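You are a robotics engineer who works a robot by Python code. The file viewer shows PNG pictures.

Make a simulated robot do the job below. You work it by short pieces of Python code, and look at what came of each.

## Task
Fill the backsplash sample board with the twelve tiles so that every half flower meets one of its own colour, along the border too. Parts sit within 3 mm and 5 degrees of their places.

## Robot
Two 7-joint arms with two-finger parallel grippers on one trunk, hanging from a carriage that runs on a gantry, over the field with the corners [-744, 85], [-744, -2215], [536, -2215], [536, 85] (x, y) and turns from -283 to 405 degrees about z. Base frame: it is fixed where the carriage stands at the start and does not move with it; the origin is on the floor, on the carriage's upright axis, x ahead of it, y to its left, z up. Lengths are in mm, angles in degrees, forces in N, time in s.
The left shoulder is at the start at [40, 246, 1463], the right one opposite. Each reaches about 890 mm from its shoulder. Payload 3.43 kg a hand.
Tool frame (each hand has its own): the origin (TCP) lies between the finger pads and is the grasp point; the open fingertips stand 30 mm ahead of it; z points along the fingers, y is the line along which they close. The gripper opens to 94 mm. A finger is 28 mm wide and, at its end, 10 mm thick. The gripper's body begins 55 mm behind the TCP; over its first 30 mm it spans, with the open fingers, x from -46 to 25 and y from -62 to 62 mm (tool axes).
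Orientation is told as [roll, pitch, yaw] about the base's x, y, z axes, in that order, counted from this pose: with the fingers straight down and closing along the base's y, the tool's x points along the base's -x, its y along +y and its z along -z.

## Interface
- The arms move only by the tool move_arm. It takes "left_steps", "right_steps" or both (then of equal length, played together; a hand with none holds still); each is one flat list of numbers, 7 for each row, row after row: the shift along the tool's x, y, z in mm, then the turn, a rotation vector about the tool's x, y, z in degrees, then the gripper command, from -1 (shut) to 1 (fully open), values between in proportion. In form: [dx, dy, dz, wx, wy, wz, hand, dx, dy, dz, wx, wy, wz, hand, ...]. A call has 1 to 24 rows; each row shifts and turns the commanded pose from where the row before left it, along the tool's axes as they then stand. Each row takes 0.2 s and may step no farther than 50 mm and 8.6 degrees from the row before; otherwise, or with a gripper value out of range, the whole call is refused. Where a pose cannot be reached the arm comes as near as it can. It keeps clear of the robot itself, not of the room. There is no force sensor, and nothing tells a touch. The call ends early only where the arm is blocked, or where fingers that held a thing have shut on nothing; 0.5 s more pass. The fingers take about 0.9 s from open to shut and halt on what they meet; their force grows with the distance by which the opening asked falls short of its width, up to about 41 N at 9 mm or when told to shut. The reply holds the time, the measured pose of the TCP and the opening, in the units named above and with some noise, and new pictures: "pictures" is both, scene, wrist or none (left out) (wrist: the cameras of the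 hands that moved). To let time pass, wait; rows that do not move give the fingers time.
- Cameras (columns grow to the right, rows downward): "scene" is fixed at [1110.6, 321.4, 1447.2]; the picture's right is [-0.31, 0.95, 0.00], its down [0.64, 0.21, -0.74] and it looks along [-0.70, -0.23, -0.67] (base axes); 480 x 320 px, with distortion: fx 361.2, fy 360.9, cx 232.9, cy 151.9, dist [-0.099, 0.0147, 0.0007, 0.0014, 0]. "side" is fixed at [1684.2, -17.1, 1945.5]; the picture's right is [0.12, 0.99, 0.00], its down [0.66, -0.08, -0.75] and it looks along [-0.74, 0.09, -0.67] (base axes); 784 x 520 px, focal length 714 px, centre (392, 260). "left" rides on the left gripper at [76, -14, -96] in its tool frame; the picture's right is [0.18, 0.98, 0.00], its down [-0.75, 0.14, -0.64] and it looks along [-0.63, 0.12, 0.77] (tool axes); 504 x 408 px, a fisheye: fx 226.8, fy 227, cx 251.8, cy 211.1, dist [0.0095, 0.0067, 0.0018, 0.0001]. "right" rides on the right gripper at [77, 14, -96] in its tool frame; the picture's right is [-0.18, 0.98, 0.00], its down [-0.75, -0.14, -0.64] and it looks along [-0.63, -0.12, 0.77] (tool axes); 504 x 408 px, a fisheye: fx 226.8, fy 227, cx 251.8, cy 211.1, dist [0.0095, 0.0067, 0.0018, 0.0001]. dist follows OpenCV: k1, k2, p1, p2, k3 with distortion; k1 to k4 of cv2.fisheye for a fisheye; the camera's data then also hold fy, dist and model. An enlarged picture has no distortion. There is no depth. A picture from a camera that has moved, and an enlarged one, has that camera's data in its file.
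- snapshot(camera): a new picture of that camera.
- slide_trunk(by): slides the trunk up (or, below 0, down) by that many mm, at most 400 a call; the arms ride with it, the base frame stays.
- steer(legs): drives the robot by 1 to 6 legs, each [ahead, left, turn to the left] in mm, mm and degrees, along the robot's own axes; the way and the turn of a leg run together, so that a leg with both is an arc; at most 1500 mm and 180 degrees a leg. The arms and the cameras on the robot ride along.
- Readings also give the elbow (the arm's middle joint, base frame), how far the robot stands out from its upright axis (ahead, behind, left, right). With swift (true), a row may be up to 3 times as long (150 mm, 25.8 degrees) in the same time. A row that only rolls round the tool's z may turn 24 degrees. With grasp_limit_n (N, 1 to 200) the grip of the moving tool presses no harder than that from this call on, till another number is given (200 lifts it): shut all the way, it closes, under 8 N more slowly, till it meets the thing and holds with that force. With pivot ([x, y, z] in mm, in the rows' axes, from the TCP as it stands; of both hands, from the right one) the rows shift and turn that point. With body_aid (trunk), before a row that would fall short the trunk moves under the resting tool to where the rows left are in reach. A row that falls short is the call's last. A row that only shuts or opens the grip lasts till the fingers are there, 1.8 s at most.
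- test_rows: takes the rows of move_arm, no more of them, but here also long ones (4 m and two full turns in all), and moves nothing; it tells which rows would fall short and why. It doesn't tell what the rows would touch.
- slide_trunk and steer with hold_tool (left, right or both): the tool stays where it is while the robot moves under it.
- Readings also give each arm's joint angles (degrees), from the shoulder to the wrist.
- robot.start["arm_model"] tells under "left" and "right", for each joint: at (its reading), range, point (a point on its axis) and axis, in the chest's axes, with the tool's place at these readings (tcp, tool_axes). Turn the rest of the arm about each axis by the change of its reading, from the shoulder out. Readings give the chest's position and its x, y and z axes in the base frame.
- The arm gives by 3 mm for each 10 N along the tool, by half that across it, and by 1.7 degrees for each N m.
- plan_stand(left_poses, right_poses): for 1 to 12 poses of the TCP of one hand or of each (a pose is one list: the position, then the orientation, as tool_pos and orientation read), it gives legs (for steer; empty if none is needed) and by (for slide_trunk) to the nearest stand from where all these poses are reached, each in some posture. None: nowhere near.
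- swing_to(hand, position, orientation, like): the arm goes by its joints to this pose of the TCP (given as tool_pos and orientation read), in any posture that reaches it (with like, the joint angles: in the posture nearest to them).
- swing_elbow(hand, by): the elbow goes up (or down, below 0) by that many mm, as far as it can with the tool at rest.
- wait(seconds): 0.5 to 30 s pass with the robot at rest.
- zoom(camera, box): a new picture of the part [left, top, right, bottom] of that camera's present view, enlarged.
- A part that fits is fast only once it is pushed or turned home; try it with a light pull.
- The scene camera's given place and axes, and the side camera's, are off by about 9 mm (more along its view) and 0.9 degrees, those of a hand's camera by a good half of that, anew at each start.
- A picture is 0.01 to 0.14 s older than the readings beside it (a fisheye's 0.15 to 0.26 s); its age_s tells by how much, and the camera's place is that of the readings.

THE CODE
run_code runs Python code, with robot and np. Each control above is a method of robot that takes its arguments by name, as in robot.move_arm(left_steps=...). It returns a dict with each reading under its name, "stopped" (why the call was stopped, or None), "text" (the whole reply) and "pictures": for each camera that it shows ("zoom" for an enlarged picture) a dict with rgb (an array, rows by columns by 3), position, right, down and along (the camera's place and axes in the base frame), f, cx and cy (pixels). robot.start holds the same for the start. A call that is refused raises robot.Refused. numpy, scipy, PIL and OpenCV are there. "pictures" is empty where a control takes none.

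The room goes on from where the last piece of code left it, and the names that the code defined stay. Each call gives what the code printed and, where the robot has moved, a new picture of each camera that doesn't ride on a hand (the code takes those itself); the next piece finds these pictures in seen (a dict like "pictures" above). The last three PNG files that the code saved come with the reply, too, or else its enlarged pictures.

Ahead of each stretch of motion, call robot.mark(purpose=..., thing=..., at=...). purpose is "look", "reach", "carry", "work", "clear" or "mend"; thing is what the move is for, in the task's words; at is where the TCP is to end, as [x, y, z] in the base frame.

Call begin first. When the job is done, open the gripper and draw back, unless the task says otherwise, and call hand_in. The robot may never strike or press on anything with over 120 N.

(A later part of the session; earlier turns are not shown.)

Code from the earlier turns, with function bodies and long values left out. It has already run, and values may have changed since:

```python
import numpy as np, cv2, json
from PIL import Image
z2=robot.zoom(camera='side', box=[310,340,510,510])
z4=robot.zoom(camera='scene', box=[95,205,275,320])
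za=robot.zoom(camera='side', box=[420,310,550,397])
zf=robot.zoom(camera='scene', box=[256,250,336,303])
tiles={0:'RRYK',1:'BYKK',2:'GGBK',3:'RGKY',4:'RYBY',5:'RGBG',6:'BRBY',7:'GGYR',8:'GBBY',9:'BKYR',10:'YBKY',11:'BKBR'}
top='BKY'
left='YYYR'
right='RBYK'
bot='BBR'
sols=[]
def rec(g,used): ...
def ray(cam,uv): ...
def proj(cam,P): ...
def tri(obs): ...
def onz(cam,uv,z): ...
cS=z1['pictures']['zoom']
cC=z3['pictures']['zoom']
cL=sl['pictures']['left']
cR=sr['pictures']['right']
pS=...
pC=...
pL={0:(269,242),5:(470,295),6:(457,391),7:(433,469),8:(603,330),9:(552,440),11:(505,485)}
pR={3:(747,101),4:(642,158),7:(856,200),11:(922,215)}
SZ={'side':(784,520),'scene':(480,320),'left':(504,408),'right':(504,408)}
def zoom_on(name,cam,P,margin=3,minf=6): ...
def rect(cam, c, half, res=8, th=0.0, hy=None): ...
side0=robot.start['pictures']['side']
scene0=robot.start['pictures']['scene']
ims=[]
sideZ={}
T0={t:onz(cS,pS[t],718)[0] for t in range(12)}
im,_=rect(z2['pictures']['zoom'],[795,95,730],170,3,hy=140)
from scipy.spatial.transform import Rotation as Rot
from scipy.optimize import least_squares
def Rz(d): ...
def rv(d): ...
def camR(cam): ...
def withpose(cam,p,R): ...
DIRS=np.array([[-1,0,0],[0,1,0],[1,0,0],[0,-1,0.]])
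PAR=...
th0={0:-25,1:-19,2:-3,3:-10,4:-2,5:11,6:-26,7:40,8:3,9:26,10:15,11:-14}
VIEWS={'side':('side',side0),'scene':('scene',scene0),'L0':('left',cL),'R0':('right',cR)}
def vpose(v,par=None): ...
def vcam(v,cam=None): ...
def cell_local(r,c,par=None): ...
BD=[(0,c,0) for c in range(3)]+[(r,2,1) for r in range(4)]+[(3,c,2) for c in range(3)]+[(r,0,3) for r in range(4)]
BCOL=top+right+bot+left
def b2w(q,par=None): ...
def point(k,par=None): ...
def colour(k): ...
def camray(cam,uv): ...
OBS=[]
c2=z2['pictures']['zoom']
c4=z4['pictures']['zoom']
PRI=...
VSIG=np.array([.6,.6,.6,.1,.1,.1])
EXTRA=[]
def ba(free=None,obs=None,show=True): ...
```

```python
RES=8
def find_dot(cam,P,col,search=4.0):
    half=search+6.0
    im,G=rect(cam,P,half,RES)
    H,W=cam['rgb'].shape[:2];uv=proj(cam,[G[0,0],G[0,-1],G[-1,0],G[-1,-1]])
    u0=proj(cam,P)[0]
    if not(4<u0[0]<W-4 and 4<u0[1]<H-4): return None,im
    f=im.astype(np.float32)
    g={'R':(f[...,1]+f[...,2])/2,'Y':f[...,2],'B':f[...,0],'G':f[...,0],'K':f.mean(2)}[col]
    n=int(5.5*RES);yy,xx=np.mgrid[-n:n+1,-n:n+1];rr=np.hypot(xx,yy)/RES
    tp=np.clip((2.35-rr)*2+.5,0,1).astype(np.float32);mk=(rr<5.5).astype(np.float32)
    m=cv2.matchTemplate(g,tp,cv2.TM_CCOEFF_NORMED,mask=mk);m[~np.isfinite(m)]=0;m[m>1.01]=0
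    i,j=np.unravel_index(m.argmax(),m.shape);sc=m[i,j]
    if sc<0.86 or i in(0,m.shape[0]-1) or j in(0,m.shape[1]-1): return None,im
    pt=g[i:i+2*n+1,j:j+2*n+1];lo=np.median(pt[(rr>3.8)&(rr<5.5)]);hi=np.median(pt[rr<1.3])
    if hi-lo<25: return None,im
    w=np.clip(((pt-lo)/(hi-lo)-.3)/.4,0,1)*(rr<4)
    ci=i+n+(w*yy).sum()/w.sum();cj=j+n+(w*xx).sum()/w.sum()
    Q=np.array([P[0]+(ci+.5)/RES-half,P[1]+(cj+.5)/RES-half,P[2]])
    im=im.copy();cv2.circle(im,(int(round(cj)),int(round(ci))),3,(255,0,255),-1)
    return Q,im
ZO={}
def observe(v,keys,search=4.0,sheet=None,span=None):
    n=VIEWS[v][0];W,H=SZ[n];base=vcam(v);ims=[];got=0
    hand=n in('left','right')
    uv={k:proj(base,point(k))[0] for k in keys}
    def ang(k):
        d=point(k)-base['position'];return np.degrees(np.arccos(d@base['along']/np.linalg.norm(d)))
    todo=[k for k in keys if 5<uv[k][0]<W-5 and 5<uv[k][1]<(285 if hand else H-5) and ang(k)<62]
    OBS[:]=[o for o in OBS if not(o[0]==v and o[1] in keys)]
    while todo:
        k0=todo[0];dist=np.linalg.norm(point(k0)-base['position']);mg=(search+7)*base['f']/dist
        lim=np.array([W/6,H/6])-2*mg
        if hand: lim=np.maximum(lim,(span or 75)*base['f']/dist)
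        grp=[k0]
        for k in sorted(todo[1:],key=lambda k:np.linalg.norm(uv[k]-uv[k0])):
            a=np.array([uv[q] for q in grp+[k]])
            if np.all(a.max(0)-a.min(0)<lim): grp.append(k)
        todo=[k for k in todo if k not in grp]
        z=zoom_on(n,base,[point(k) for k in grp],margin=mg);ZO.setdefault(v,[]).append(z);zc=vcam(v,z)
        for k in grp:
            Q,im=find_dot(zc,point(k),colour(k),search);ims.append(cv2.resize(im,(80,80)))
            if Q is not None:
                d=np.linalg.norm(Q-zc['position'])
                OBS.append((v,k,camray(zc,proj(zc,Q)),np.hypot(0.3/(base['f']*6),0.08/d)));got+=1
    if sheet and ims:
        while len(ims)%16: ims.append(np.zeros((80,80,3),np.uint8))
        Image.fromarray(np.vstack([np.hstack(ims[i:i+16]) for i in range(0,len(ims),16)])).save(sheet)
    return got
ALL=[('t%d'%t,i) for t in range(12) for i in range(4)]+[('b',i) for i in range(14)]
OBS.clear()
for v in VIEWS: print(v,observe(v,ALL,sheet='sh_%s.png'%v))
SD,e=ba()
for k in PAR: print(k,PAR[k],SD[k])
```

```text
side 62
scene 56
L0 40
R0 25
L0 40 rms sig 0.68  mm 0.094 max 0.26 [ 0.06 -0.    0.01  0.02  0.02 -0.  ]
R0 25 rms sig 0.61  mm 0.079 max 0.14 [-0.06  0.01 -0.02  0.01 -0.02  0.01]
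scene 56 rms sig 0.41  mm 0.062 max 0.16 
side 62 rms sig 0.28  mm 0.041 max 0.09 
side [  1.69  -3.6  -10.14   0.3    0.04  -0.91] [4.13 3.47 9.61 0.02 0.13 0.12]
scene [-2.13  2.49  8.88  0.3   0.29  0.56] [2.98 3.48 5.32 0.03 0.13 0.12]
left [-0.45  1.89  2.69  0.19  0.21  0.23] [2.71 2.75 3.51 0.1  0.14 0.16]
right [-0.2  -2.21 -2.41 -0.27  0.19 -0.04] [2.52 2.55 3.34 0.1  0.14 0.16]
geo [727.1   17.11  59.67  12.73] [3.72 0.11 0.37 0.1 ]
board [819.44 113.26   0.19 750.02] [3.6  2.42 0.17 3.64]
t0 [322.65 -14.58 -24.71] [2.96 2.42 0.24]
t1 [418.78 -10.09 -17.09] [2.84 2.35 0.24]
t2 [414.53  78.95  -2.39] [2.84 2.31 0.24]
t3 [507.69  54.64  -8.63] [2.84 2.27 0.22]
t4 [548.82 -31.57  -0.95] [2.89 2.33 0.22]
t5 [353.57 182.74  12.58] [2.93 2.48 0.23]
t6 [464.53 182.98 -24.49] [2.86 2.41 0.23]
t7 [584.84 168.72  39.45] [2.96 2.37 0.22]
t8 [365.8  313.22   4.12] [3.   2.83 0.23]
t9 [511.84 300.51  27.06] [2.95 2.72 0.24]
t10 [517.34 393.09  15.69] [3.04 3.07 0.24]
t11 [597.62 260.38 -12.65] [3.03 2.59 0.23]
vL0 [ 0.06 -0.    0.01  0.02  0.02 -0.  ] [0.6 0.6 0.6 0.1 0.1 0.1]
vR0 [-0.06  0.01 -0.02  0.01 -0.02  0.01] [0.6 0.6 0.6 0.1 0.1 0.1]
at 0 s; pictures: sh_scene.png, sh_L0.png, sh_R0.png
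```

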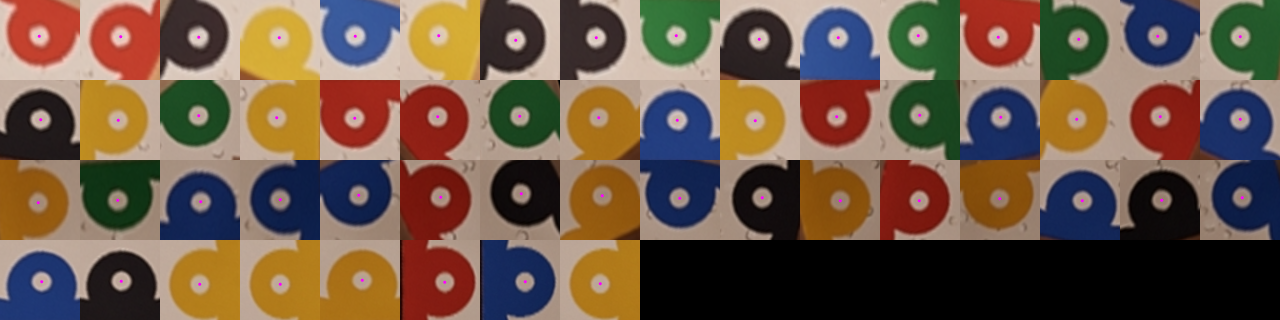

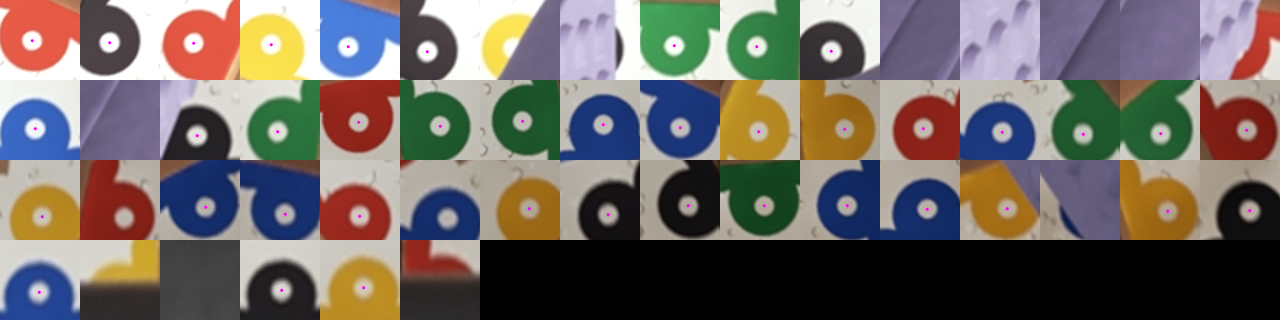

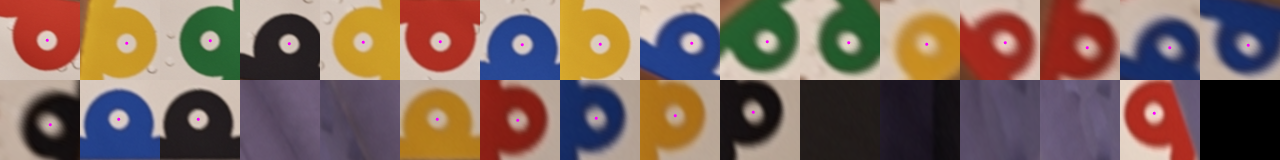

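```python
R_T0=np.diag([-1.,1,-1])
def toolR(o): return Rot.from_euler('xyz',o,degrees=True).as_matrix()@R_T0
def finger_lines(gap):
    L=[]
    for s in(1,-1):
        a,b=s*gap/2,s*(gap/2+10)
        c=[(-14,a),(14,a),(14,b),(-14,b)]
        for i in range(4):
            L.append([(*c[i],30),(*c[(i+1)%4],30)]);L.append([(*c[i],30),(*c[i],5)])
    return np.array(L,float)
def draw(im,cam,L,col=(0,255,0),sc=1):
    for a in L:
        uv=(proj(cam,a)+.5)*sc-.5
        cv2.line(im,tuple(np.round(uv[0]*16).astype(int)),tuple(np.round(uv[1]*16).astype(int)),col,1,cv2.LINE_AA,4)
    return im
def crop_at(cam,P,halfmm,out=400,lines=None):
    u=proj(cam,P)[0];q=(P-cam['position'])@cam['along'];h=halfmm*cam['f']/q;s=out/(2*h)
    c=dict(cam);c['f']=cam['f']*s;c['cx']=(cam['cx']-u[0])*s+out/2;c['cy']=(cam['cy']-u[1])*s+out/2
    M=np.array([[s,0,out/2-u[0]*s],[0,s,out/2-u[1]*s]])
    c['rgb']=cv2.warpAffine(cam['rgb'],M,(out,out),flags=cv2.INTER_CUBIC)
    im=c['rgb'].copy()
    if lines is not None: draw(im,c,lines)
    return c,im
st=robot.start;rows_=[];FC={}
for hand,vs in(('right',['side','scene','R0']),('left',['side','scene','L0'])):
    p=np.array(st[hand+'_tool_pos']);R=toolR([0,0,0]);L=finger_lines(94)@R.T+p;rows_=[]
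    for s in(-1,1):
        row=[]
        for v in vs:
            P=p+R@np.array([0,s*52,24]);z=vcam(v,zoom_on(VIEWS[v][0],vcam(v),[P]))
            c,im=crop_at(z,P,24,480,L);FC[hand,s,v]=c;row.append(im)
        rows_.append(np.hstack(row))
    Image.fromarray(np.vstack(rows_)).save('fing_%s.png'%hand)
```

```text
at 0 s; pictures: fing_right.png, fing_left.png
```

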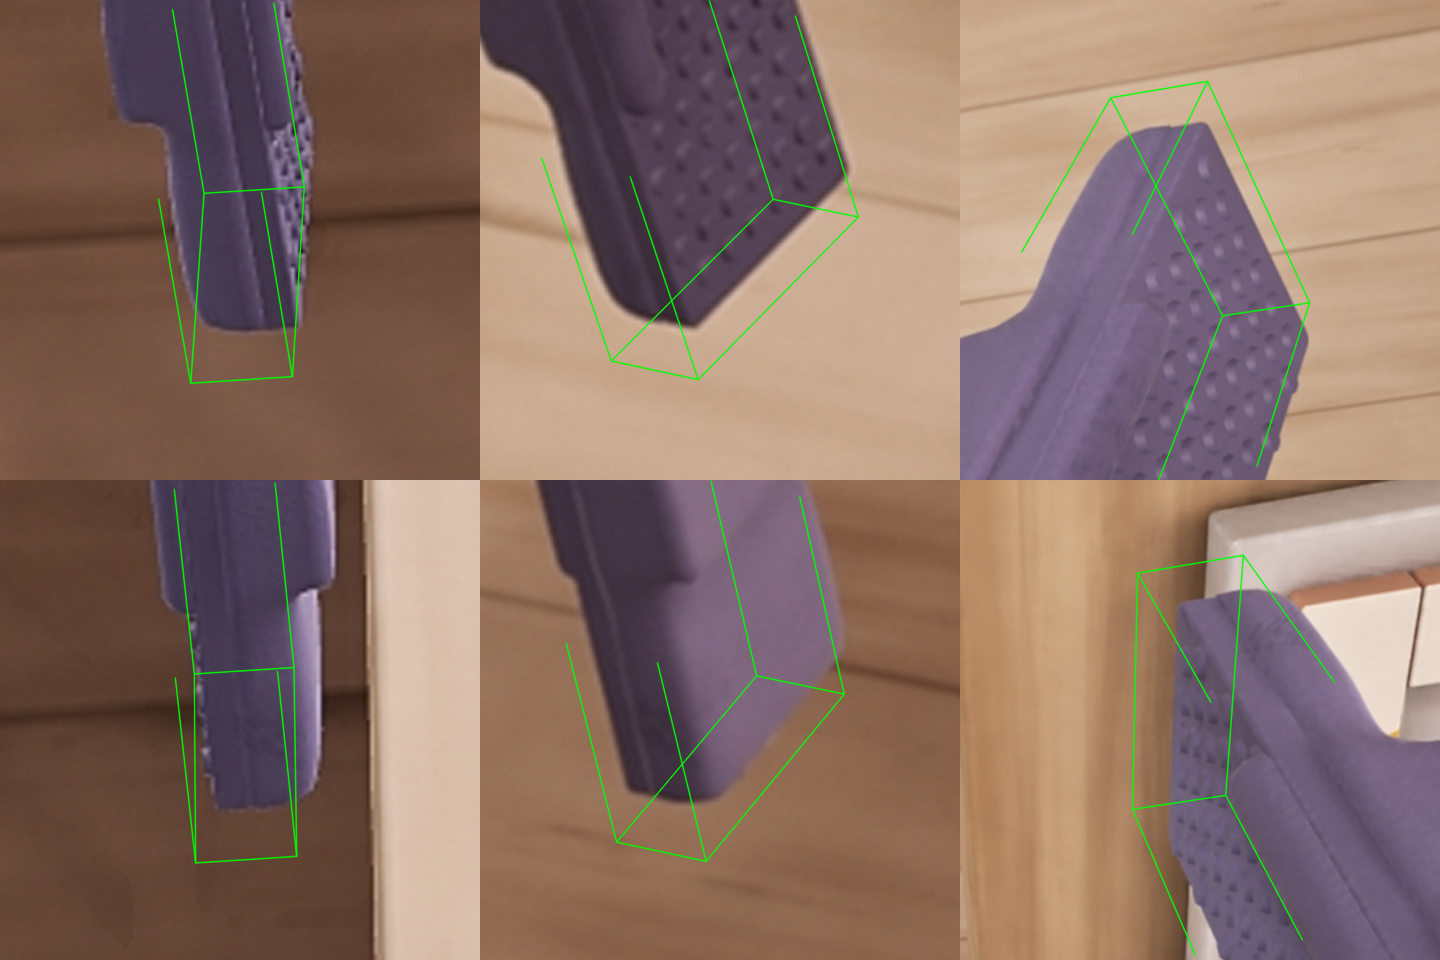

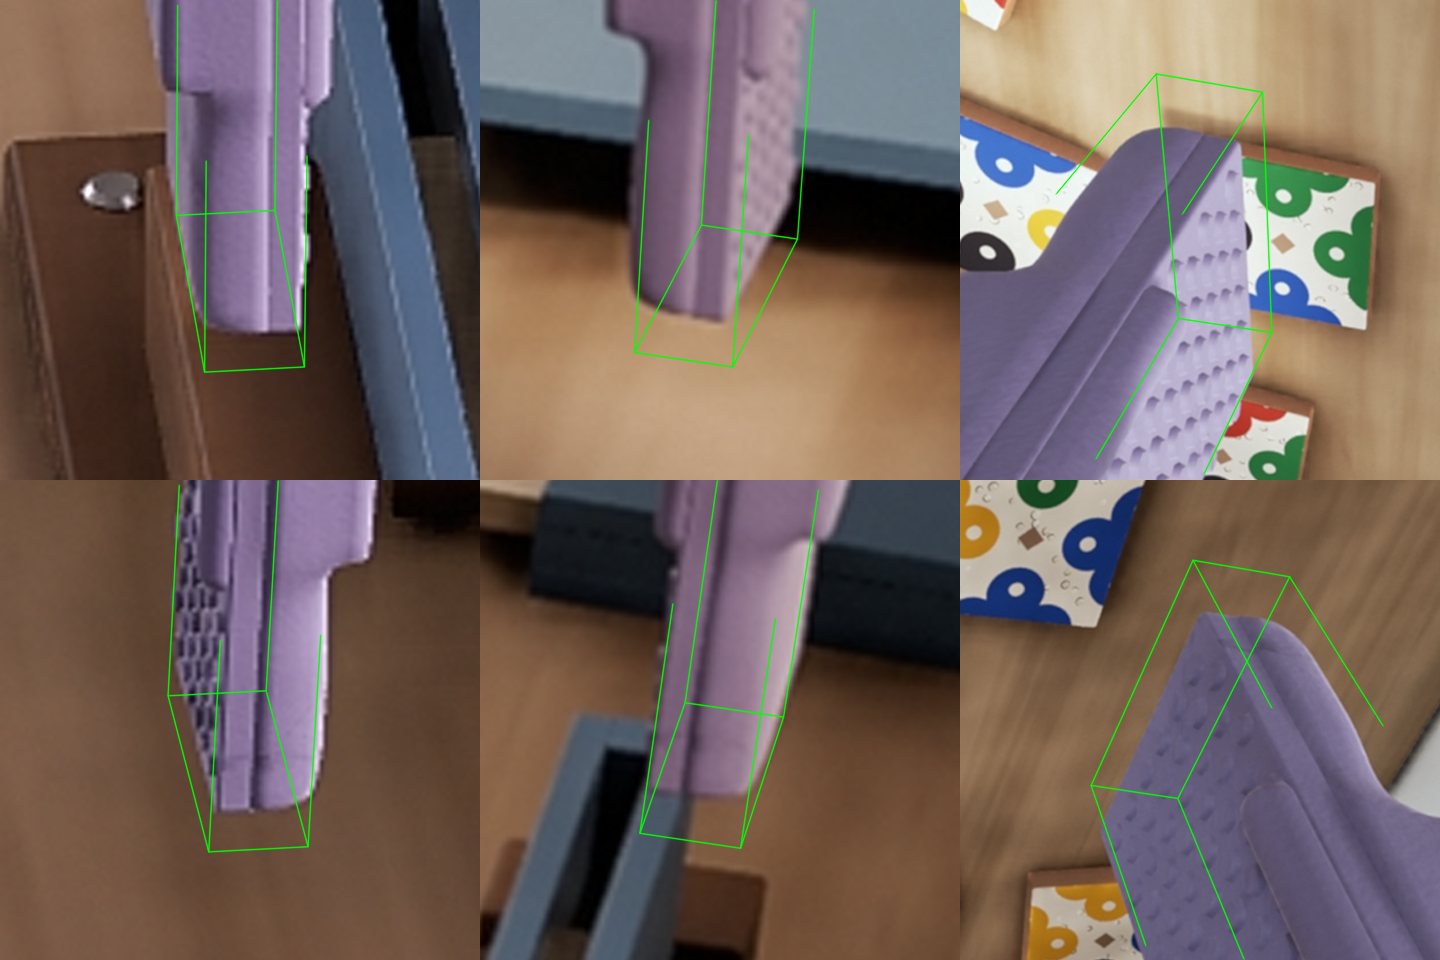

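```python
CL={('right',-1,-1):{'side':(301,327),'scene':(217,327),'R0':(350,338)},('right',1,-1):{'scene':(370,173),'R0':(247,121)},
('right',-1,1):{'side':(215,330),'scene':(149,311),'R0':(210,365)},('right',1,1):{'R0':(219,123)},
('left',-1,-1):{'side':(300,331),'scene':(247,322),'L0':(293,372)},('left',1,-1):{'scene':(315,195),'L0':(281,141)},
('left',-1,1):{'side':(220,332),'scene':(171,310),'L0':(139,348)},('left',1,1):{'L0':(241,131)}}
for (h,sx,sy),d in CL.items():
    if len(d)>1:
        P,e=tri([(FC[h,sy,v],uv) for v,uv in d.items()]);print(h,sx,sy,(P-st[h+'_tool_pos'])@R_T0,np.array(e))
for h,c in(('left',cL),('right',cR)):
    R=toolR(st[h+'_orientation']);print(h,st[h+'_tool_pos'],st[h+'_orientation'],(c['position']-st[h+'_tool_pos'])@R);print(np.array2string((R_T0.T@camR(c)).T,precision=4))
```

```text
right -1 -1 [-13.76 -45.35  23.44] [0.17 0.16 0.09]
right 1 -1 [ 13.22 -45.59  23.62] [0.03 0.03]
right -1 1 [-14.05  49.56  22.96] [0.08 0.4  0.34]
left -1 -1 [-15.68 -47.57  24.48] [0.12 0.12 0.02]
left 1 -1 [ 11.58 -47.25  23.97] [0.21 0.21]
left -1 1 [-15.49  47.55  24.43] [0.16 0.12 0.27]
left [255.3, 192.3, 1014.5] [0.0, 0.0, 0.1] [ 76.52 -12.67 -95.3 ]
[[ 0.1838  0.983   0.0026]
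 [-0.7527  0.1425 -0.6427]
 [-0.6321  0.1162  0.7661]]
right [574.3, -139.1, 963.8] [0.1, 0.1, 0.0] [ 76.37  14.67 -97.34]
[[-0.1844  0.9829 -0.0004]
 [-0.7533 -0.1416 -0.6423]
 [-0.6313 -0.1181  0.7665]]
at 0 s; pictures: none, as the robot has not moved
```

```python
def orth(M):
    U,_,V=np.linalg.svd(M);return U@V
MNT={'right':(np.array([76.6,14.2,-96.2]),orth(np.array([[-0.1842,0.9829,0],[-0.7530,-0.1411,-0.6427],[-0.6317,-0.1184,0.7661]]).T)),
     'left':(np.array([76.4,-14.2,-96.2]),orth(np.array([[0.1842,0.9829,0],[-0.7530,0.1411,-0.6427],[-0.6317,0.1184,0.7661]]).T))}
def cam2tool(h,p,R):
    Rt=R@MNT[h][1].T;return p-Rt@MNT[h][0],Rt
def vtool(v,par=None):
    par=par or PAR
    n,cam=VIEWS[v];R=camR(cam);p=cam['position'].copy();e=par['v'+v]
    return cam2tool(n,p+e[:3],rv(e[3:])@R)
def rpy(R): return Rot.from_matrix(R@R_T0.T).as_euler('xyz',degrees=True)
PAR['geo']=np.r_[PAR['geo'],13.6,47.5]
_point=point
def point(k,par=None):
    par=par or PAR
    if k[0][0]=='v':
        p,R=vtool(k[0][1:],par);sx,sy=[(-1,-1),(1,-1),(-1,1),(1,1)][k[1]];g=par['geo']
        return p+R@np.array([sx*g[4],sy*g[5],29.7])
    return _point(k,par)
for (h,sx,sy),d in CL.items():
    for v,uv in d.items():
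        c=FC[h,sy,v];dist=np.linalg.norm(c['position']-st[h+'_tool_pos'])
        OBS.append((v,('v'+h[0].upper()+'0',[(-1,-1),(1,-1),(-1,1),(1,1)].index((sx,sy))),camray(c,uv),0.35/dist))
READ={'L0':(np.array(st['left_tool_pos']),toolR(st['left_orientation'])),'R0':(np.array(st['right_tool_pos']),toolR(st['right_orientation']))}
ACTIVE=['L0','R0']
def ex_read(p):
    r=[]
    for v in ACTIVE:
        a,R=vtool(v,p);E=R@READ[v][1].T
        r.append((a-READ[v][0])/0.6);r.append(np.degrees([E[2,1],E[0,2],E[1,0]])/0.12)
    return np.concatenate(r)
EXTRA[:]=[ex_read,lambda p:[(p['geo'][5]-47.5)/0.5]]
SD,e=ba()
for k in PAR: print(k,PAR[k],SD[k])
# close views for sizes
g=PAR['geo'];out=[]
def tile_lines(t,S=55,T=10):
    q=PAR['t%d'%t];z=PAR['geo'][0] if len(q)==3 else q[3];c=[(-1,-1),(1,-1),(1,1),(-1,1)];L=[]
    for i in range(4):
        a=np.array(c[i])*S/2;b=np.array(c[(i+1)%4])*S/2
        L+= [[(*a,0),(*b,0)],[(*a,-T),(*b,-T)],[(*a,0),(*a,-T)]]
    return np.array(L)@Rz(q[2]).T+[q[0],q[1],z]
TC={}
for v,t in(('side',4),('scene',11),('R0',3)):
    P=point(('t%d'%t,4));z=vcam(v,zoom_on(VIEWS[v][0],vcam(v),tile_lines(t).reshape(-1,3)));c,im=crop_at(z,P,40 if v!='R0' else 55,640,tile_lines(t));TC[v]=c;out.append(np.vstack([im,c['rgb']]))
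Image.fromarray(np.hstack(out)).save('tsz.png')
```

```text
L0 44 rms sig 0.66  mm 0.102 max 0.26 [ 0.09 -0.67  0.6   0.06  0.01  0.03]
R0 29 rms sig 0.64  mm 0.149 max 0.63 [-0.24 -0.18 -0.75  0.04  0.03  0.02]
scene 62 rms sig 0.46  mm 0.103 max 0.42 
side 66 rms sig 0.32  mm 0.068 max 0.36 
side [  0.72   0.75 -15.6    0.3    0.07  -0.89] [1.7  0.75 2.38 0.02 0.06 0.05]
scene [-2.65  6.9   8.2   0.3   0.32  0.58] [1.11 0.56 1.32 0.02 0.06 0.05]
left [ 1.24 -3.29  5.46  0.21  0.12  0.26] [0.32 0.29 0.3  0.08 0.09 0.09]
right [-1.65 -5.24  0.79 -0.33  0.13 -0.02] [0.27 0.3  0.33 0.08 0.08 0.09]
geo [719.88  17.22  60.04  12.81  13.68  47.75] [0.52 0.03 0.09 0.06 0.14 0.12]
board [820.94 112.89   0.15 742.95] [0.68 0.62 0.07 0.5 ]
t0 [320.98 -15.4  -24.75] [0.39 0.38 0.18]
t1 [417.72 -10.95 -17.13] [0.36 0.36 0.19]
t2 [413.5   78.65  -2.43] [0.36 0.37 0.18]
t3 [507.22  54.12  -8.68] [0.38 0.37 0.16]
t4 [548.54 -32.64  -0.99] [0.4  0.39 0.16]
t5 [352.23 183.13  12.54] [0.41 0.44 0.17]
t6 [463.88 183.28 -24.53] [0.41 0.43 0.17]
t7 [584.93 168.85  39.42] [0.46 0.46 0.15]
t8 [364.61 314.4    4.08] [0.51 0.57 0.17]
t9 [511.55 301.51  27.02] [0.52 0.56 0.18]
t10 [517.14 394.66  15.65] [0.6  0.67 0.19]
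t11 [597.85 261.07 -12.69] [0.53 0.55 0.17]
vL0 [ 0.09 -0.67  0.6   0.06  0.01  0.03] [0.41 0.47 0.36 0.07 0.07 0.07]
vR0 [-0.24 -0.18 -0.75  0.04  0.03  0.02] [0.42 0.42 0.37 0.07 0.07 0.07]
at 0 s; pictures: tsz.png
```

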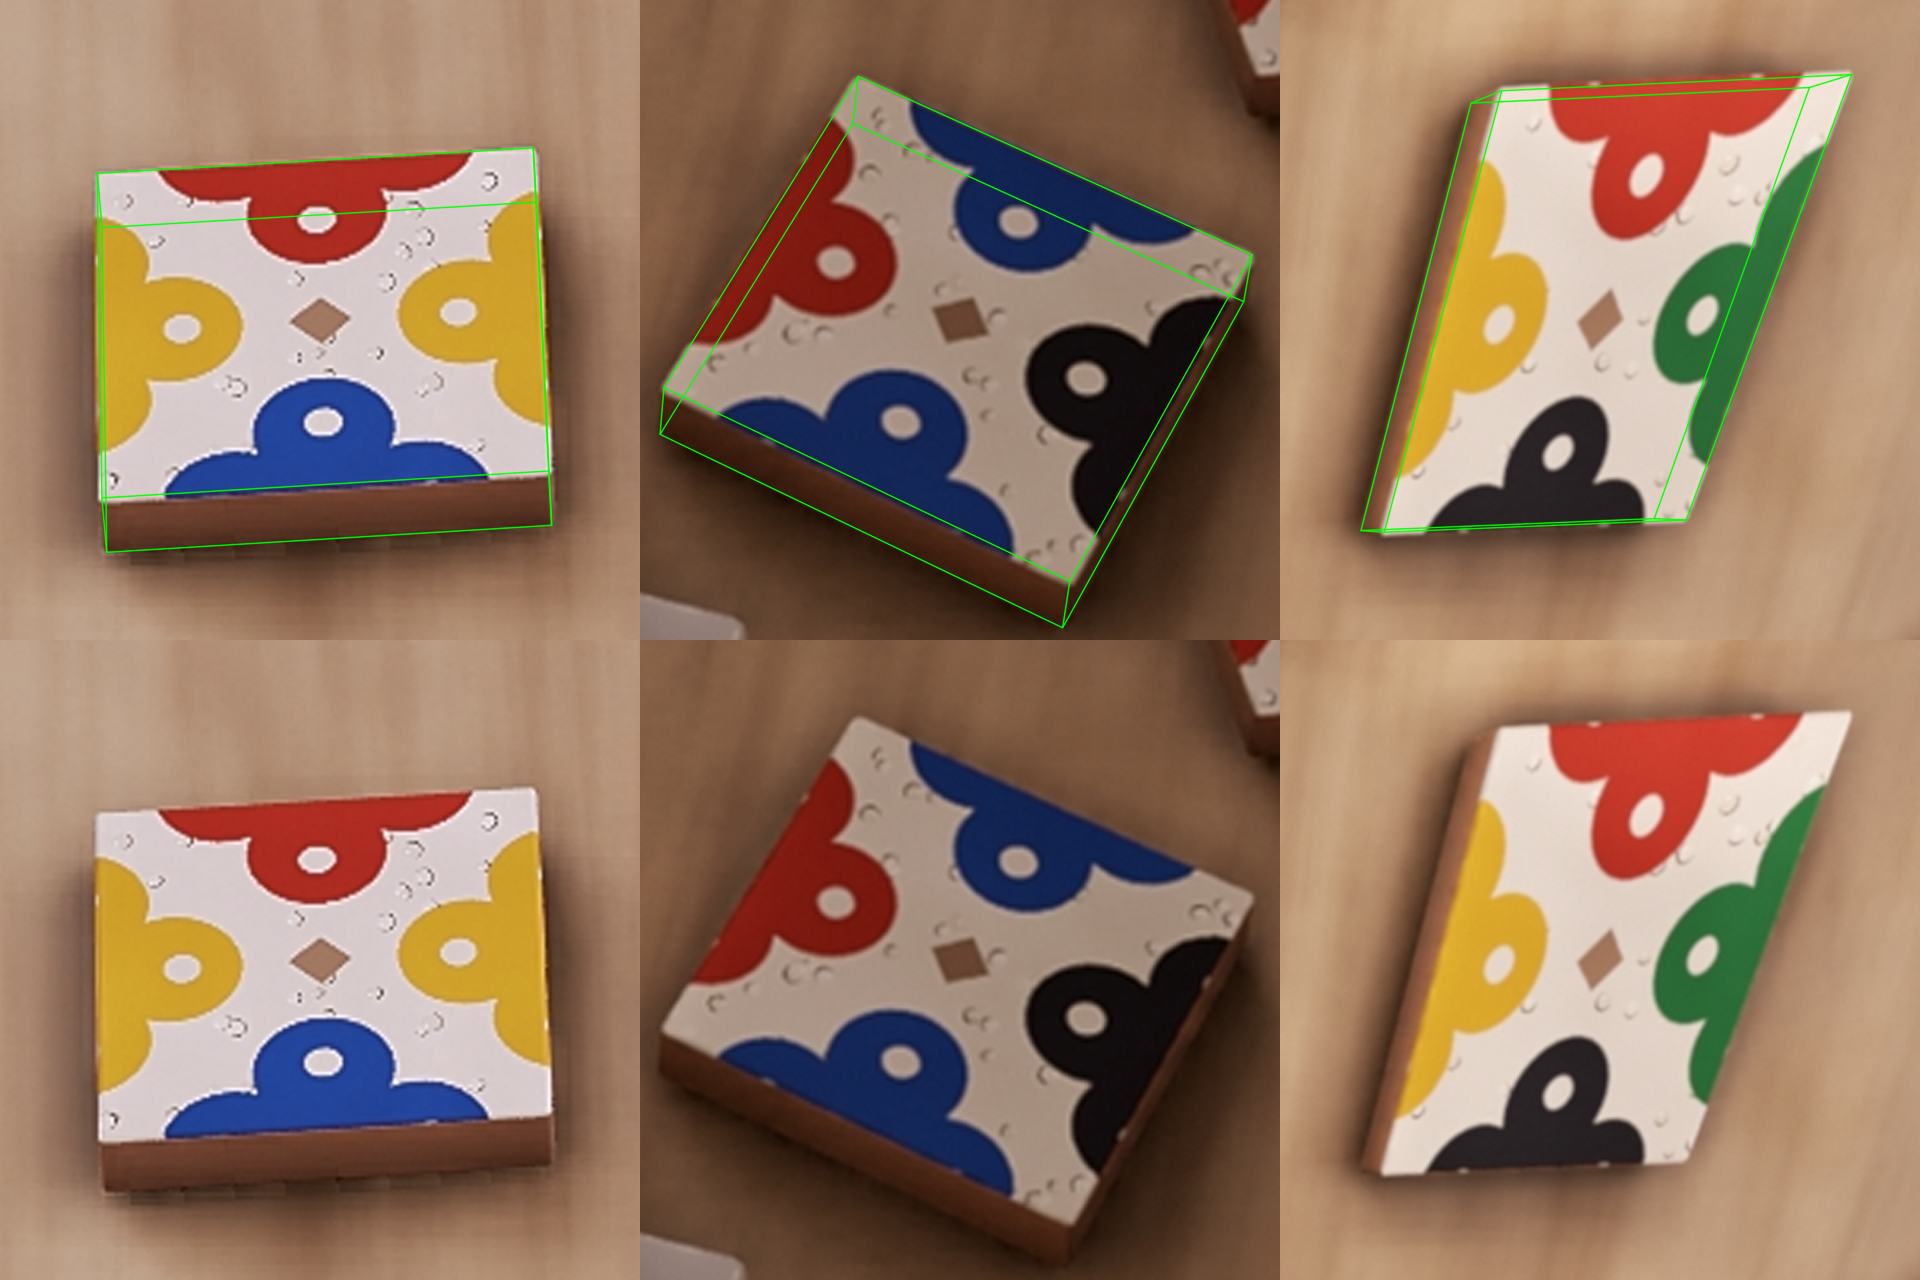

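```python
out=[];BC={}
for v,q in(('side',[-115,-30,-5]),('side',[-60,30,-5]),('side',[148,90,-5]),('scene',[-115,-85,-5]),('scene',[-60,30,-5]),('scene',[0,30,-5])):
    P=b2w(q);acc=[]
    for i in range(4):
        z=vcam(v,zoom_on(v,vcam(v),[P],margin=0));acc.append(z['rgb'].astype(float))
    z['rgb']=np.clip(np.mean(acc,0)*1.35,0,255).astype(np.uint8)
    c,im=crop_at(z,P,20,600);BC[v,tuple(q)]=c;out.append(im)
Image.fromarray(np.vstack([np.hstack(out[:3]),np.hstack(out[3:])])).save('ribs.png')
```

```text
at 0 s; pictures: ribs.png
```

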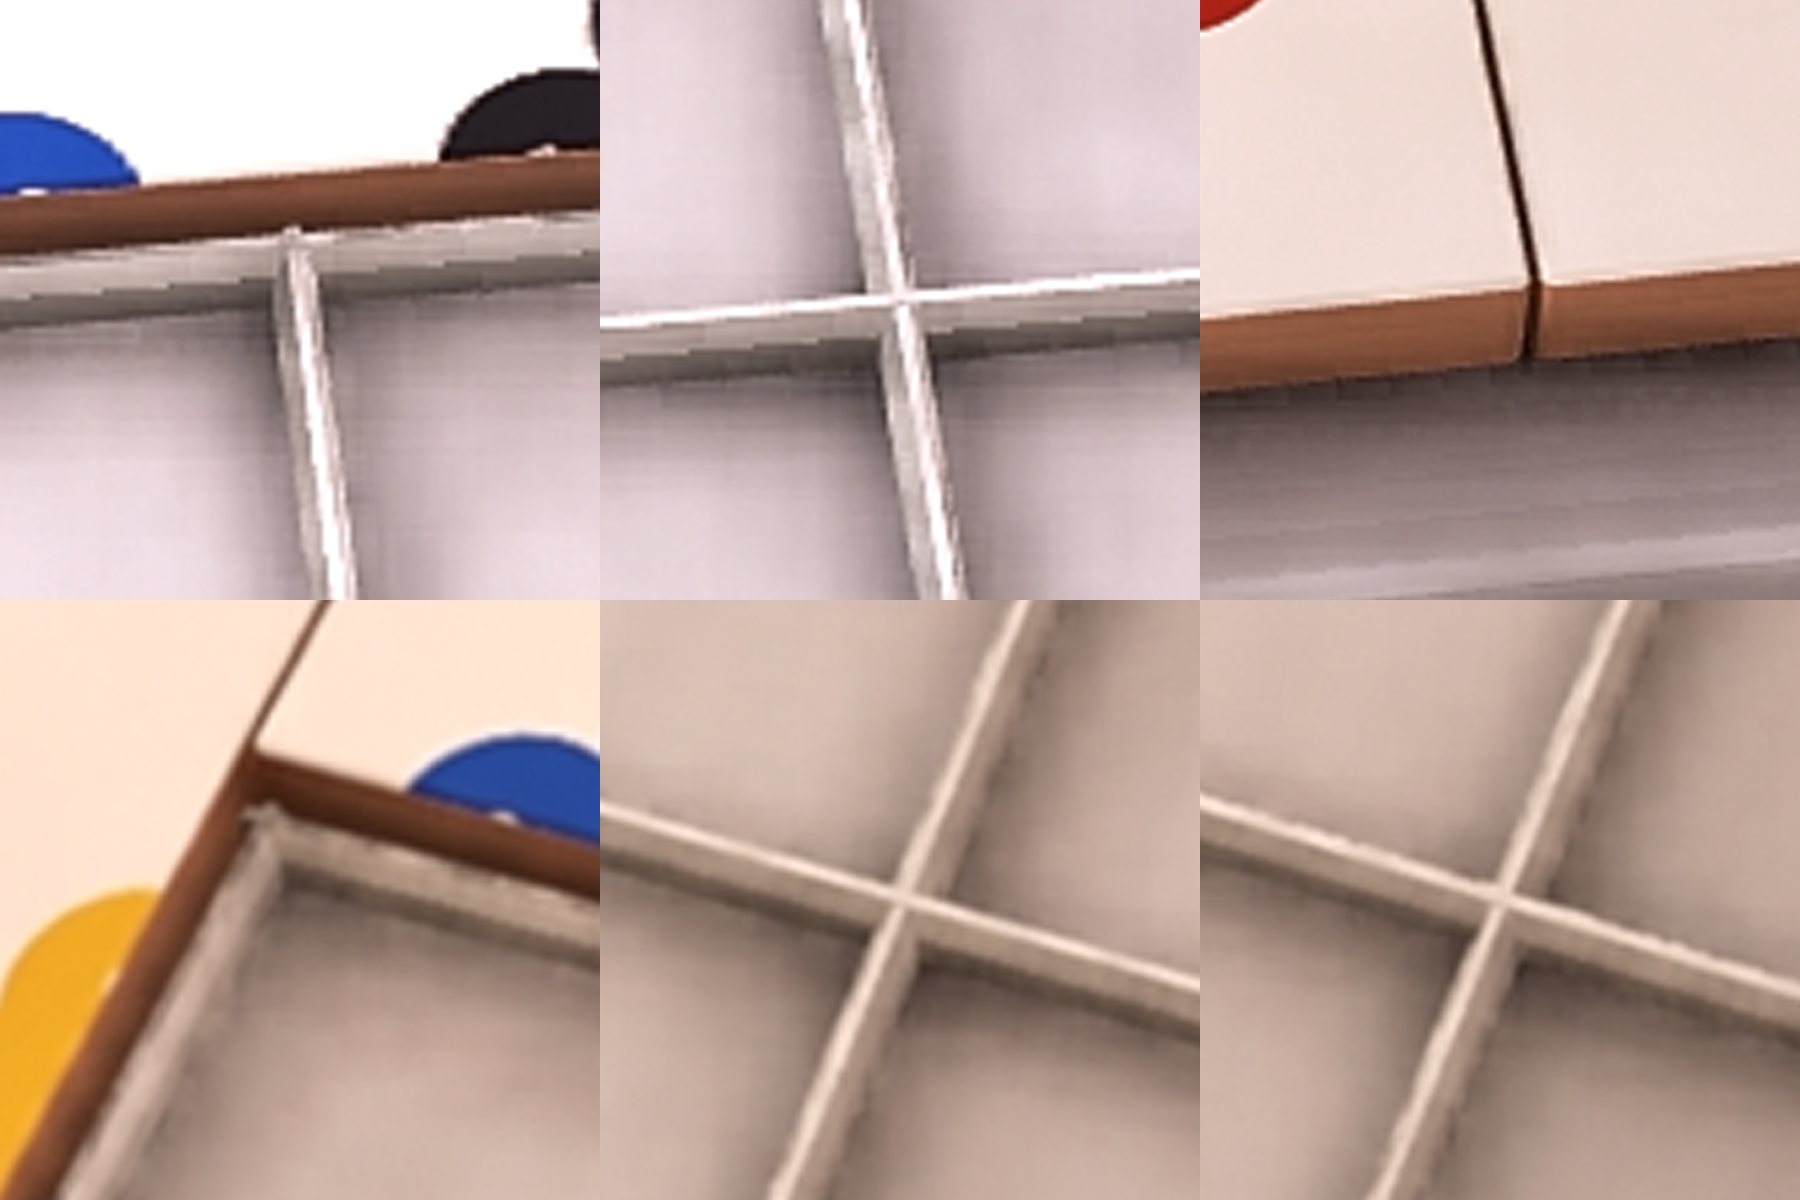

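```python
def w2b(P):
    b=PAR['board'];return (np.asarray(P)-[b[0],b[1],b[3]])@Rz(b[2])
def on_bx(cam,uv,x):
    o=w2b(cam['position']);d=ray(cam,uv)[0]@Rz(PAR['board'][2]);return o+d*(x-o[0])/d[0]
print('ridge',on_bx(BC['side',(-60,30,-5)],(300,297),-60),on_bx(BC['scene',(-60,30,-5)],(303,297),-60))
print('rib foot if 1.5',on_bx(BC['side',(-60,30,-5)],(335,358),-58.5),on_bx(BC['scene',(-60,30,-5)],(318,350),-58.5))
print('rib shoulder if 1.5',on_bx(BC['side',(-60,30,-5)],(335,333),-58.5))
c=BC['side',(148,90,-5)];a=w2b(onz(c,(420,277),PAR['board'][3]-.3)[0]);print('border outer',a,on_bx(c,(418,351),a[0]))
c=BC['side',(-115,-30,-5)];a=w2b(onz(c,(300,172),PAR['board'][3]-.3)[0]);print('border inner',a)
c=TC['side'];a=onz(c,(320,490),PAR['geo'][0]-.3)[0];b=onz(c,(320,160),PAR['geo'][0]-.3)[0];d=ray(c,(320,538))[0];print('tile',a-b,c['position']+d*(a[0]-c['position'][0])/d[0])
S0=vcam('side');C0=vcam('scene');L0=vcam('L0');R0=vcam('R0')
print('table corners',onz(S0,[(597,500),(509,246),(301,258),(305,515)],710.5))
print('lifter',onz(vcam('side',za['pictures']['zoom']),(428,392),712),tri([(vcam('side',za['pictures']['zoom']),(440,317)),(vcam('scene',zf['pictures']['zoom']),(247,141))]))
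print('saw top front',tri([(S0,(407,219)),(L0,(264,71))]),tri([(S0,(407,219)),(C0,(287,117))]))
z=robot.zoom(camera='side',box=[290,90,480,260]);z=robot.zoom(camera='scene',box=[205,20,385,150]);z=robot.zoom(camera='side',box=[180,0,500,130])
```

```text
ridge [-60.    29.99  -4.68] [-60.    30.24  -4.48]
rib foot if 1.5 [-58.5   32.3   -9.58] [-58.5   31.68  -8.01]
rib shoulder if 1.5 [-58.5   32.21  -6.9 ]
border outer [149.95  97.39  -0.3 ] [149.95  97.97  -9.43]
border inner [-122.02  -29.3    -0.3 ]
tile [55.89 -2.23  0.  ] [576.71 -34.21 710.8 ]
table corners [[1025.11  466.16  710.5 ]
 [ 271.67  471.9   710.5 ]
 [ 267.52  -86.5   710.5 ]
 [ 998.92  -89.55  710.5 ]]
lifter [[707.19 328.09 712.  ]] (array([706.37, 328.04, 754.18]), [0.33600087666154227, 0.3360008766617326])
saw top front (array([202.61, 202.11, 768.9 ]), [0.5985985309101196, 0.5985985309100732]) (array([205.35, 201.31, 773.79]), [2.164271841474779, 2.1642718414748257])
at 0 s; pictures: 103_zoom.png, 104_zoom.png, 105_zoom.png
```

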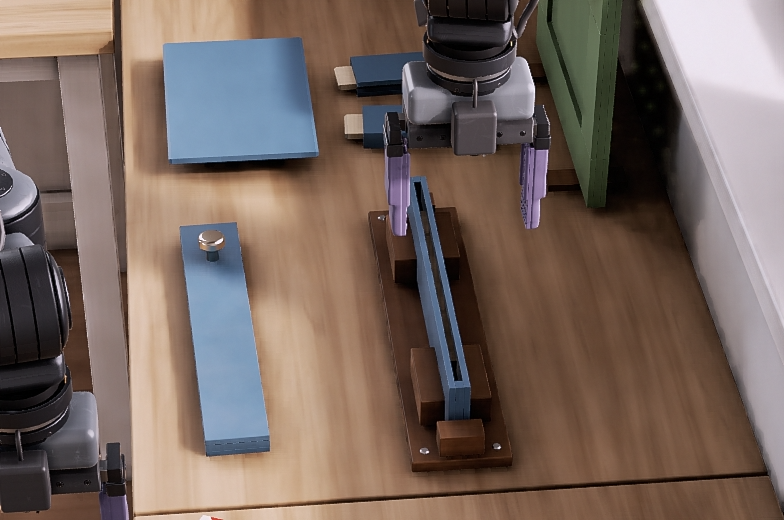

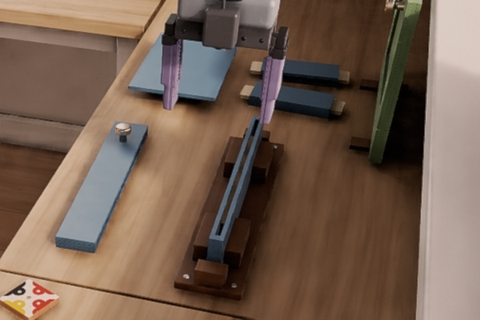

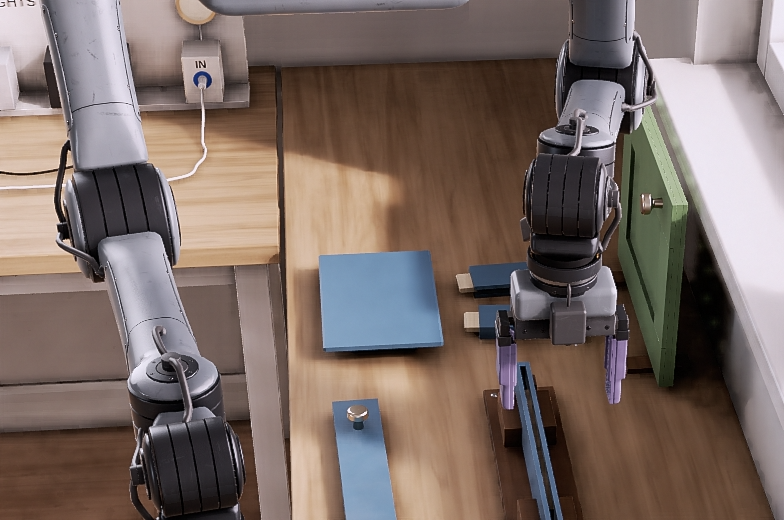

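```python
AM=robot.start['arm_model']
def fk(h,q,full=False):
    m=AM[h];R=np.eye(3);t=np.zeros(3);pts=[];axs=[]
    for i in range(7):
        a=np.array(m['axis'][i]);p=np.array(m['point'][i]);pts.append(R@p+t);axs.append(R@a)
        Ri=cv2.Rodrigues(a/np.linalg.norm(a)*np.radians(q[i]-m['at'][i]))[0]
        t=t+R@(p-Ri@p);R=R@Ri
    P=R@np.array(m['tcp'])+t;RR=R@np.array(m['tool_axes']).T
    return (P,RR,np.array(pts),np.array(axs)) if full else (P,RR)
def ik(h,P,R,q0=None,w7=0.0):
    m=AM[h];rg=np.array(m['range']);mid=rg.mean(1);hf=(rg[:,1]-rg[:,0])/2
    lo,hi=rg[:,0].copy(),rg[:,1].copy();lo[6],hi[6]=-400,400
    def f(q):
        p,r=fk(h,q);u=((q-mid)/hf)**3;u[6]*=w7
        return np.r_[p-P,200*cv2.Rodrigues(r@R.T)[0].ravel(),u*1.0]
    s=least_squares(f,np.array(m['at']) if q0 is None else q0,bounds=(lo,hi),max_nfev=60)
    return s.x,np.linalg.norm(s.fun[:6])
pts=[(PAR['t%d'%t][0],PAR['t%d'%t][1],745) for t in(0,4,5,8,10)]+[tuple(b2w(cell_local(r,c))+[0,0,30]) for r,c in((0,0),(3,0),(3,2))]+[(548,-33,820)]
def evalstand(h,x,y,hd,dz):
    C=np.array([x,y,1463.6+dz]);Rc=Rz(hd);print(h,x,y,hd,dz)
    for p in pts:
        q,e=ik(h,Rc.T@(np.array(p)-C),toolR([0,0,0]));el=Rc@fk(h,q,True)[2][3]+C
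        print('  ',np.round(p),np.round(q),round(e,1),np.round(el))
evalstand('right',330,-200,90,-150)
evalstand('right',350,-260,90,-220)
evalstand('right',330,0,45,-170)
evalstand('left',280,-100,0,-170)
print(robot.plan_stand(right_poses=[list(map(float,p))+[0,0,45] for p in pts])['text'])
print(robot.plan_stand(left_poses=[list(map(float,p))+[0,0,0] for p in pts])['text'])
```

```text
right 330 -200 90 -150
   [321. -15. 745.] [ -8.  13. -53. 103. -29. -88.  84.] 0.0 [ 627. -189.  978.]
   [549. -33. 745.] [-44.   6. -10. 121.  12. -77.  -0.] 0.0 [ 606. -371. 1048.]
   [352. 183. 745.] [  5.  -1. -28.  83. -34. -88.  62.] 0.0 [ 554. -102.  979.]
   [365. 314. 745.] [ 23.  -8. -22.  57. -12. -82.  35.] 0.0 [ 517.   -2. 1018.]
   [517. 395. 745.] [ 36.   1.  -9.  40. -23. -74.  29.] 0.0 [ 576.   64. 1057.]
   [731.  53. 773.] [-19.  -5.  21. 111.  47. -92. -68.] 0.0 [ 555. -240.  984.]
   [911.  53. 773.] [  0.   3.  49.  90.  38. -93. -87.] 0.0 [ 619. -138.  977.]
   [911. 173. 773.] [ 12.  10.  40.  75.  27. -90. -68.] 0.0 [653. -71. 994.]
   [548 -33 820] [-39.  24. -29. 133.  50. -88. -13.] 0.0 [ 698. -336. 1049.]
right 350 -260 90 -220
   [321. -15. 745.] [  -3.    8.  -57.  108.   11. -100.   47.] 0.0 [ 617. -220.  904.]
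   [549. -33. 745.] [-27.  21. -30. 127.  44. -94.  -8.] 0.0 [ 704. -341.  944.]
   [352. 183. 745.] [ 12.  -6. -33.  83.  11. -97.  23.] 0.0 [ 541. -125.  922.]
   [365. 314. 745.] [ 35. -12. -18.  49. -21. -86.  43.] 0.0 [519.  -4. 992.]
   [517. 395. 745.] [ 50.  -3.  -8.  27. -18. -76.  25.] 0.0 [ 576.   59. 1050.]
   [731.  53. 773.] [ -16.    6.   12.  117.   34. -105.  -43.] 0.0 [ 636. -282.  911.]
   [911.  53. 773.] [   0.    7.   41.   98.   22. -104.  -63.] 0.0 [ 659. -195.  910.]
   [911. 173. 773.] [  15.   14.   32.   79.   20. -100.  -53.] 0.0 [ 691. -109.  936.]
   [548 -33 820] [ -22.   30.  -34.  139.   39. -107.    5.] 0.0 [ 753. -310.  955.]
right 330 0 45 -170
   [321. -15. 745.] [  1.  22. -91. 112. -43. -90. 134.] 0.0 [ 603. -212.  968.]
   [549. -33. 745.] [-43.  20. -31. 125.  33. -77.   3.] 0.0 [ 465. -359. 1037.]
   [352. 183. 745.] [ -2.   2. -69.  94. -22. -92.  90.] 0.0 [ 521. -132.  954.]
   [365. 314. 745.] [  9. -15. -62.  70. -15. -88.  78.] 0.0 [494. -19. 980.]
   [517. 395. 745.] [ 30. -18. -45.  47. -44. -77.  90.] 0.0 [ 567.   66. 1030.]
   [731.  53. 773.] [-17.   7. -12. 113.  36. -96. -22.] 0.0 [ 510. -220.  962.]
   [911.  53. 773.] [  6.   4.  10.  88.  27. -96. -37.] 0.0 [ 599. -118.  961.]
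   [911. 173. 773.] [ 18.   1.   3.  74.   7. -92. -11.] 0.0 [633. -59. 981.]
   [548 -33 820] [-26.  43. -56. 138.  48. -89.  17.] 0.0 [ 611. -366. 1047.]
left 280 -100 0 -170
   [321. -15. 745.] [ -1.  38. -82. 121. -34. -83. 117.] 0.0 [ 320.  329. 1007.]
   [549. -33. 745.] [-14.   9. -33. 108. -12. -91.  47.] 0.0 [262. 185. 961.]
   [352. 183. 745.] [-60.  33.  -2. 128. -28. -60.  55.] 0.1 [  88.  328. 1123.]
   [365. 314. 745.] [ -14.  -23.   51.  115.   84.  -87. -139.] 3.3 [261.  36. 977.]
   [517. 395. 745.] [ -9.  -5.  39. 102.  45. -92. -84.] 0.0 [291. 135. 955.]
   [731.  53. 773.] [  5.  -1. -13.  91.  -0. -96.  13.] 0.0 [378. 133. 959.]
   [911.  53. 773.] [ 43.  -4.  -8.  36. -13. -78.  21.] 0.0 [ 571.  118. 1066.]
   [911. 173. 773.] [ 45.   8.  -5.  33. -34. -75.  31.] 0.0 [ 578.  189. 1076.]
   [548 -33 820] [ -12.   12.  -40.  120.    7. -103.   35.] 0.0 [274. 199. 961.]
legs: [[225.0, 85.0, 0.0], [0.0, 0.0, 60.0]]
by: -200.0
legs: [[450.0, 0.0, 0.0]]
by: -200.0
at 0 s; pictures: scene, side
```

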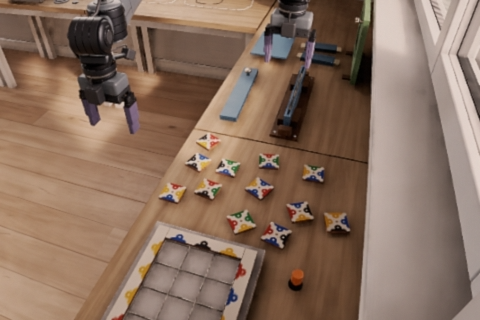

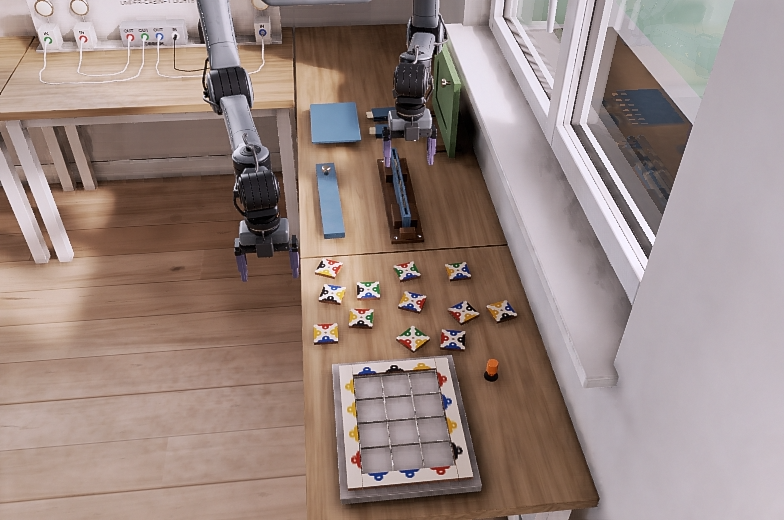

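```python
za1=vcam('side',robot.zoom(camera='side',box=[470,220,730,393])['pictures']['zoom'])
za2=vcam('scene',robot.zoom(camera='scene',box=[270,170,480,310])['pictures']['zoom'])
za3=vcam('L0',robot.zoom(camera='left',box=[290,90,460,290])['pictures']['zoom'])
def yz_line(cam,uvs):
    d=ray(cam,uvs);return [(np.round(cam['position'][1:]),round(a[1]/-a[2],4)) for a in d]
print(yz_line(S0,[(582,378),(445,25)]));print(yz_line(C0,[(361,310),(370,150),(373,40)]));print(yz_line(L0,[(428,18),(383,136),(307,281)]))
```

```text
[(array([ -18., 1955.]), np.float64(0.4393)), (array([ -18., 1955.]), np.float64(0.4446))]
[(array([ 318., 1437.]), np.float64(0.2084)), (array([ 318., 1437.]), np.float64(0.2052)), (array([ 318., 1437.]), np.float64(0.1986))]
[(array([ 180., 1104.]), np.float64(0.7358)), (array([ 180., 1104.]), np.float64(0.7211)), (array([ 180., 1104.]), np.float64(0.7421))]
at 0 s; pictures: 109_zoom.png, 110_zoom.png, 111_zoom.png
```

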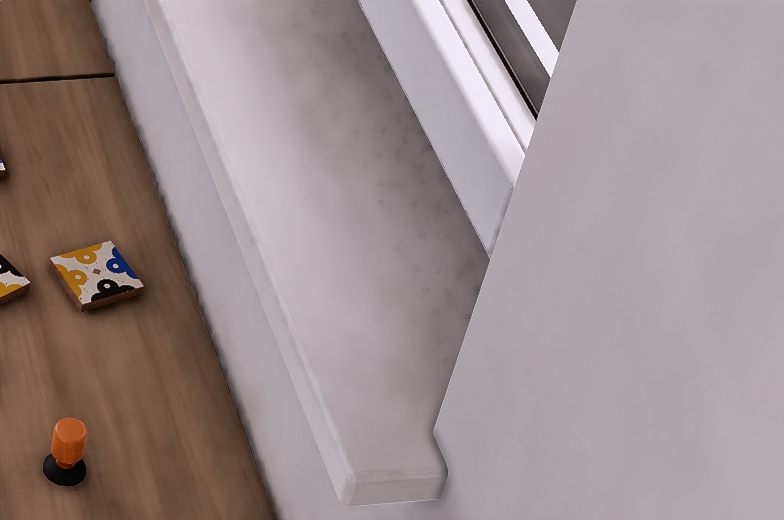

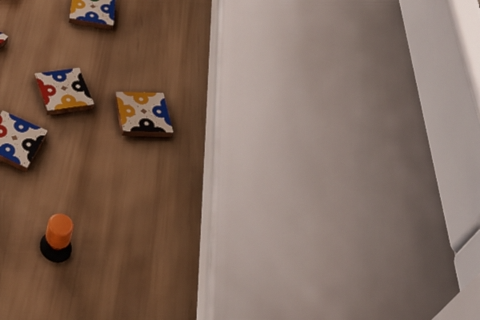

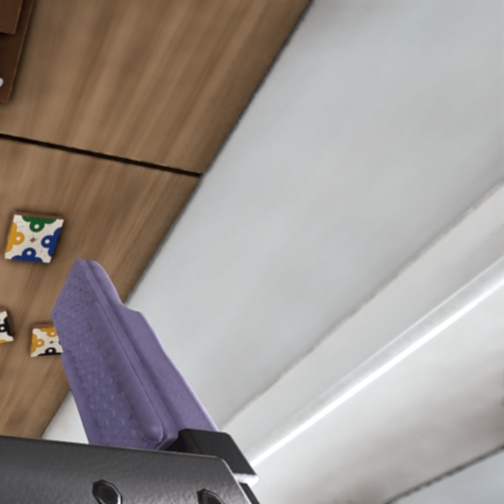

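```python
def yz_int(ls):
    A=[];b=[]
    for cam,uv in ls:
        d=ray(cam,uv)[0][1:];n=np.array([d[1],-d[0]])/np.linalg.norm(d);A.append(n);b.append(n@cam['position'][1:])
    x=np.linalg.lstsq(np.array(A),np.array(b),rcond=None)[0];return x,np.array(A)@x-b
print('lower',yz_int([(za1,(340,502)),(za1,(142,0)),(za2,(197,318)),(za2,(211,2)),(za3,(222,427)),(za3,(502,178))]))
print('upper',yz_int([(za1,(352,477)),(za1,(160,0)),(za2,(213,318)),(za2,(221,2)),(za3,(262,460)),(za3,(502,268))]))
print('wall foot',yz_int([(za1,(275,518)),(za3,(203,173)),(za3,(312,0))]))
p=np.array(st['right_tool_pos'])
zg1=vcam('side',robot.zoom(camera='side',box=[150,130,380,290])['pictures']['zoom'])
zg2=vcam('scene',robot.zoom(camera='scene',box=[0,0,210,140])['pictures']['zoom'])
def ring(c,r): 
    a=np.linspace(0,2*np.pi,33);P=np.c_[np.cos(a)*r,np.sin(a)*r,0*a]+c;return [[P[i],P[i+1]] for i in range(32)]
def box(lo,hi):
    import itertools
    V=np.array(list(itertools.product(*zip(lo,hi))),float);return [[a,b] for i,a in enumerate(V) for b in V[i+1:] if (a!=b).sum()==1]
L=np.array(ring([0,0,135],42)+box([-25,-62,55],[25,62,120]))+p
a=draw(cv2.resize(zg1['rgb'],None,fx=2,fy=2,interpolation=cv2.INTER_CUBIC),zg1,L,sc=2);b=draw(cv2.resize(zg2['rgb'],None,fx=3,fy=3,interpolation=cv2.INTER_CUBIC),zg2,L,sc=3)
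Image.fromarray(a).save('g1.png');Image.fromarray(b).save('g2.png')
```

```text
lower (array([416.88, 951.29]), array([ 1.23, -0.74,  0.64, -1.  ,  0.57, -0.72]))
upper (array([418.86, 979.1 ]), array([-0.12, -1.45,  1.9 , -0.55,  2.98, -2.63]))
wall foot (array([472.39, 707.17]), array([ 0.01, -0.75,  0.74]))
at 0 s; pictures: g1.png, g2.png
```

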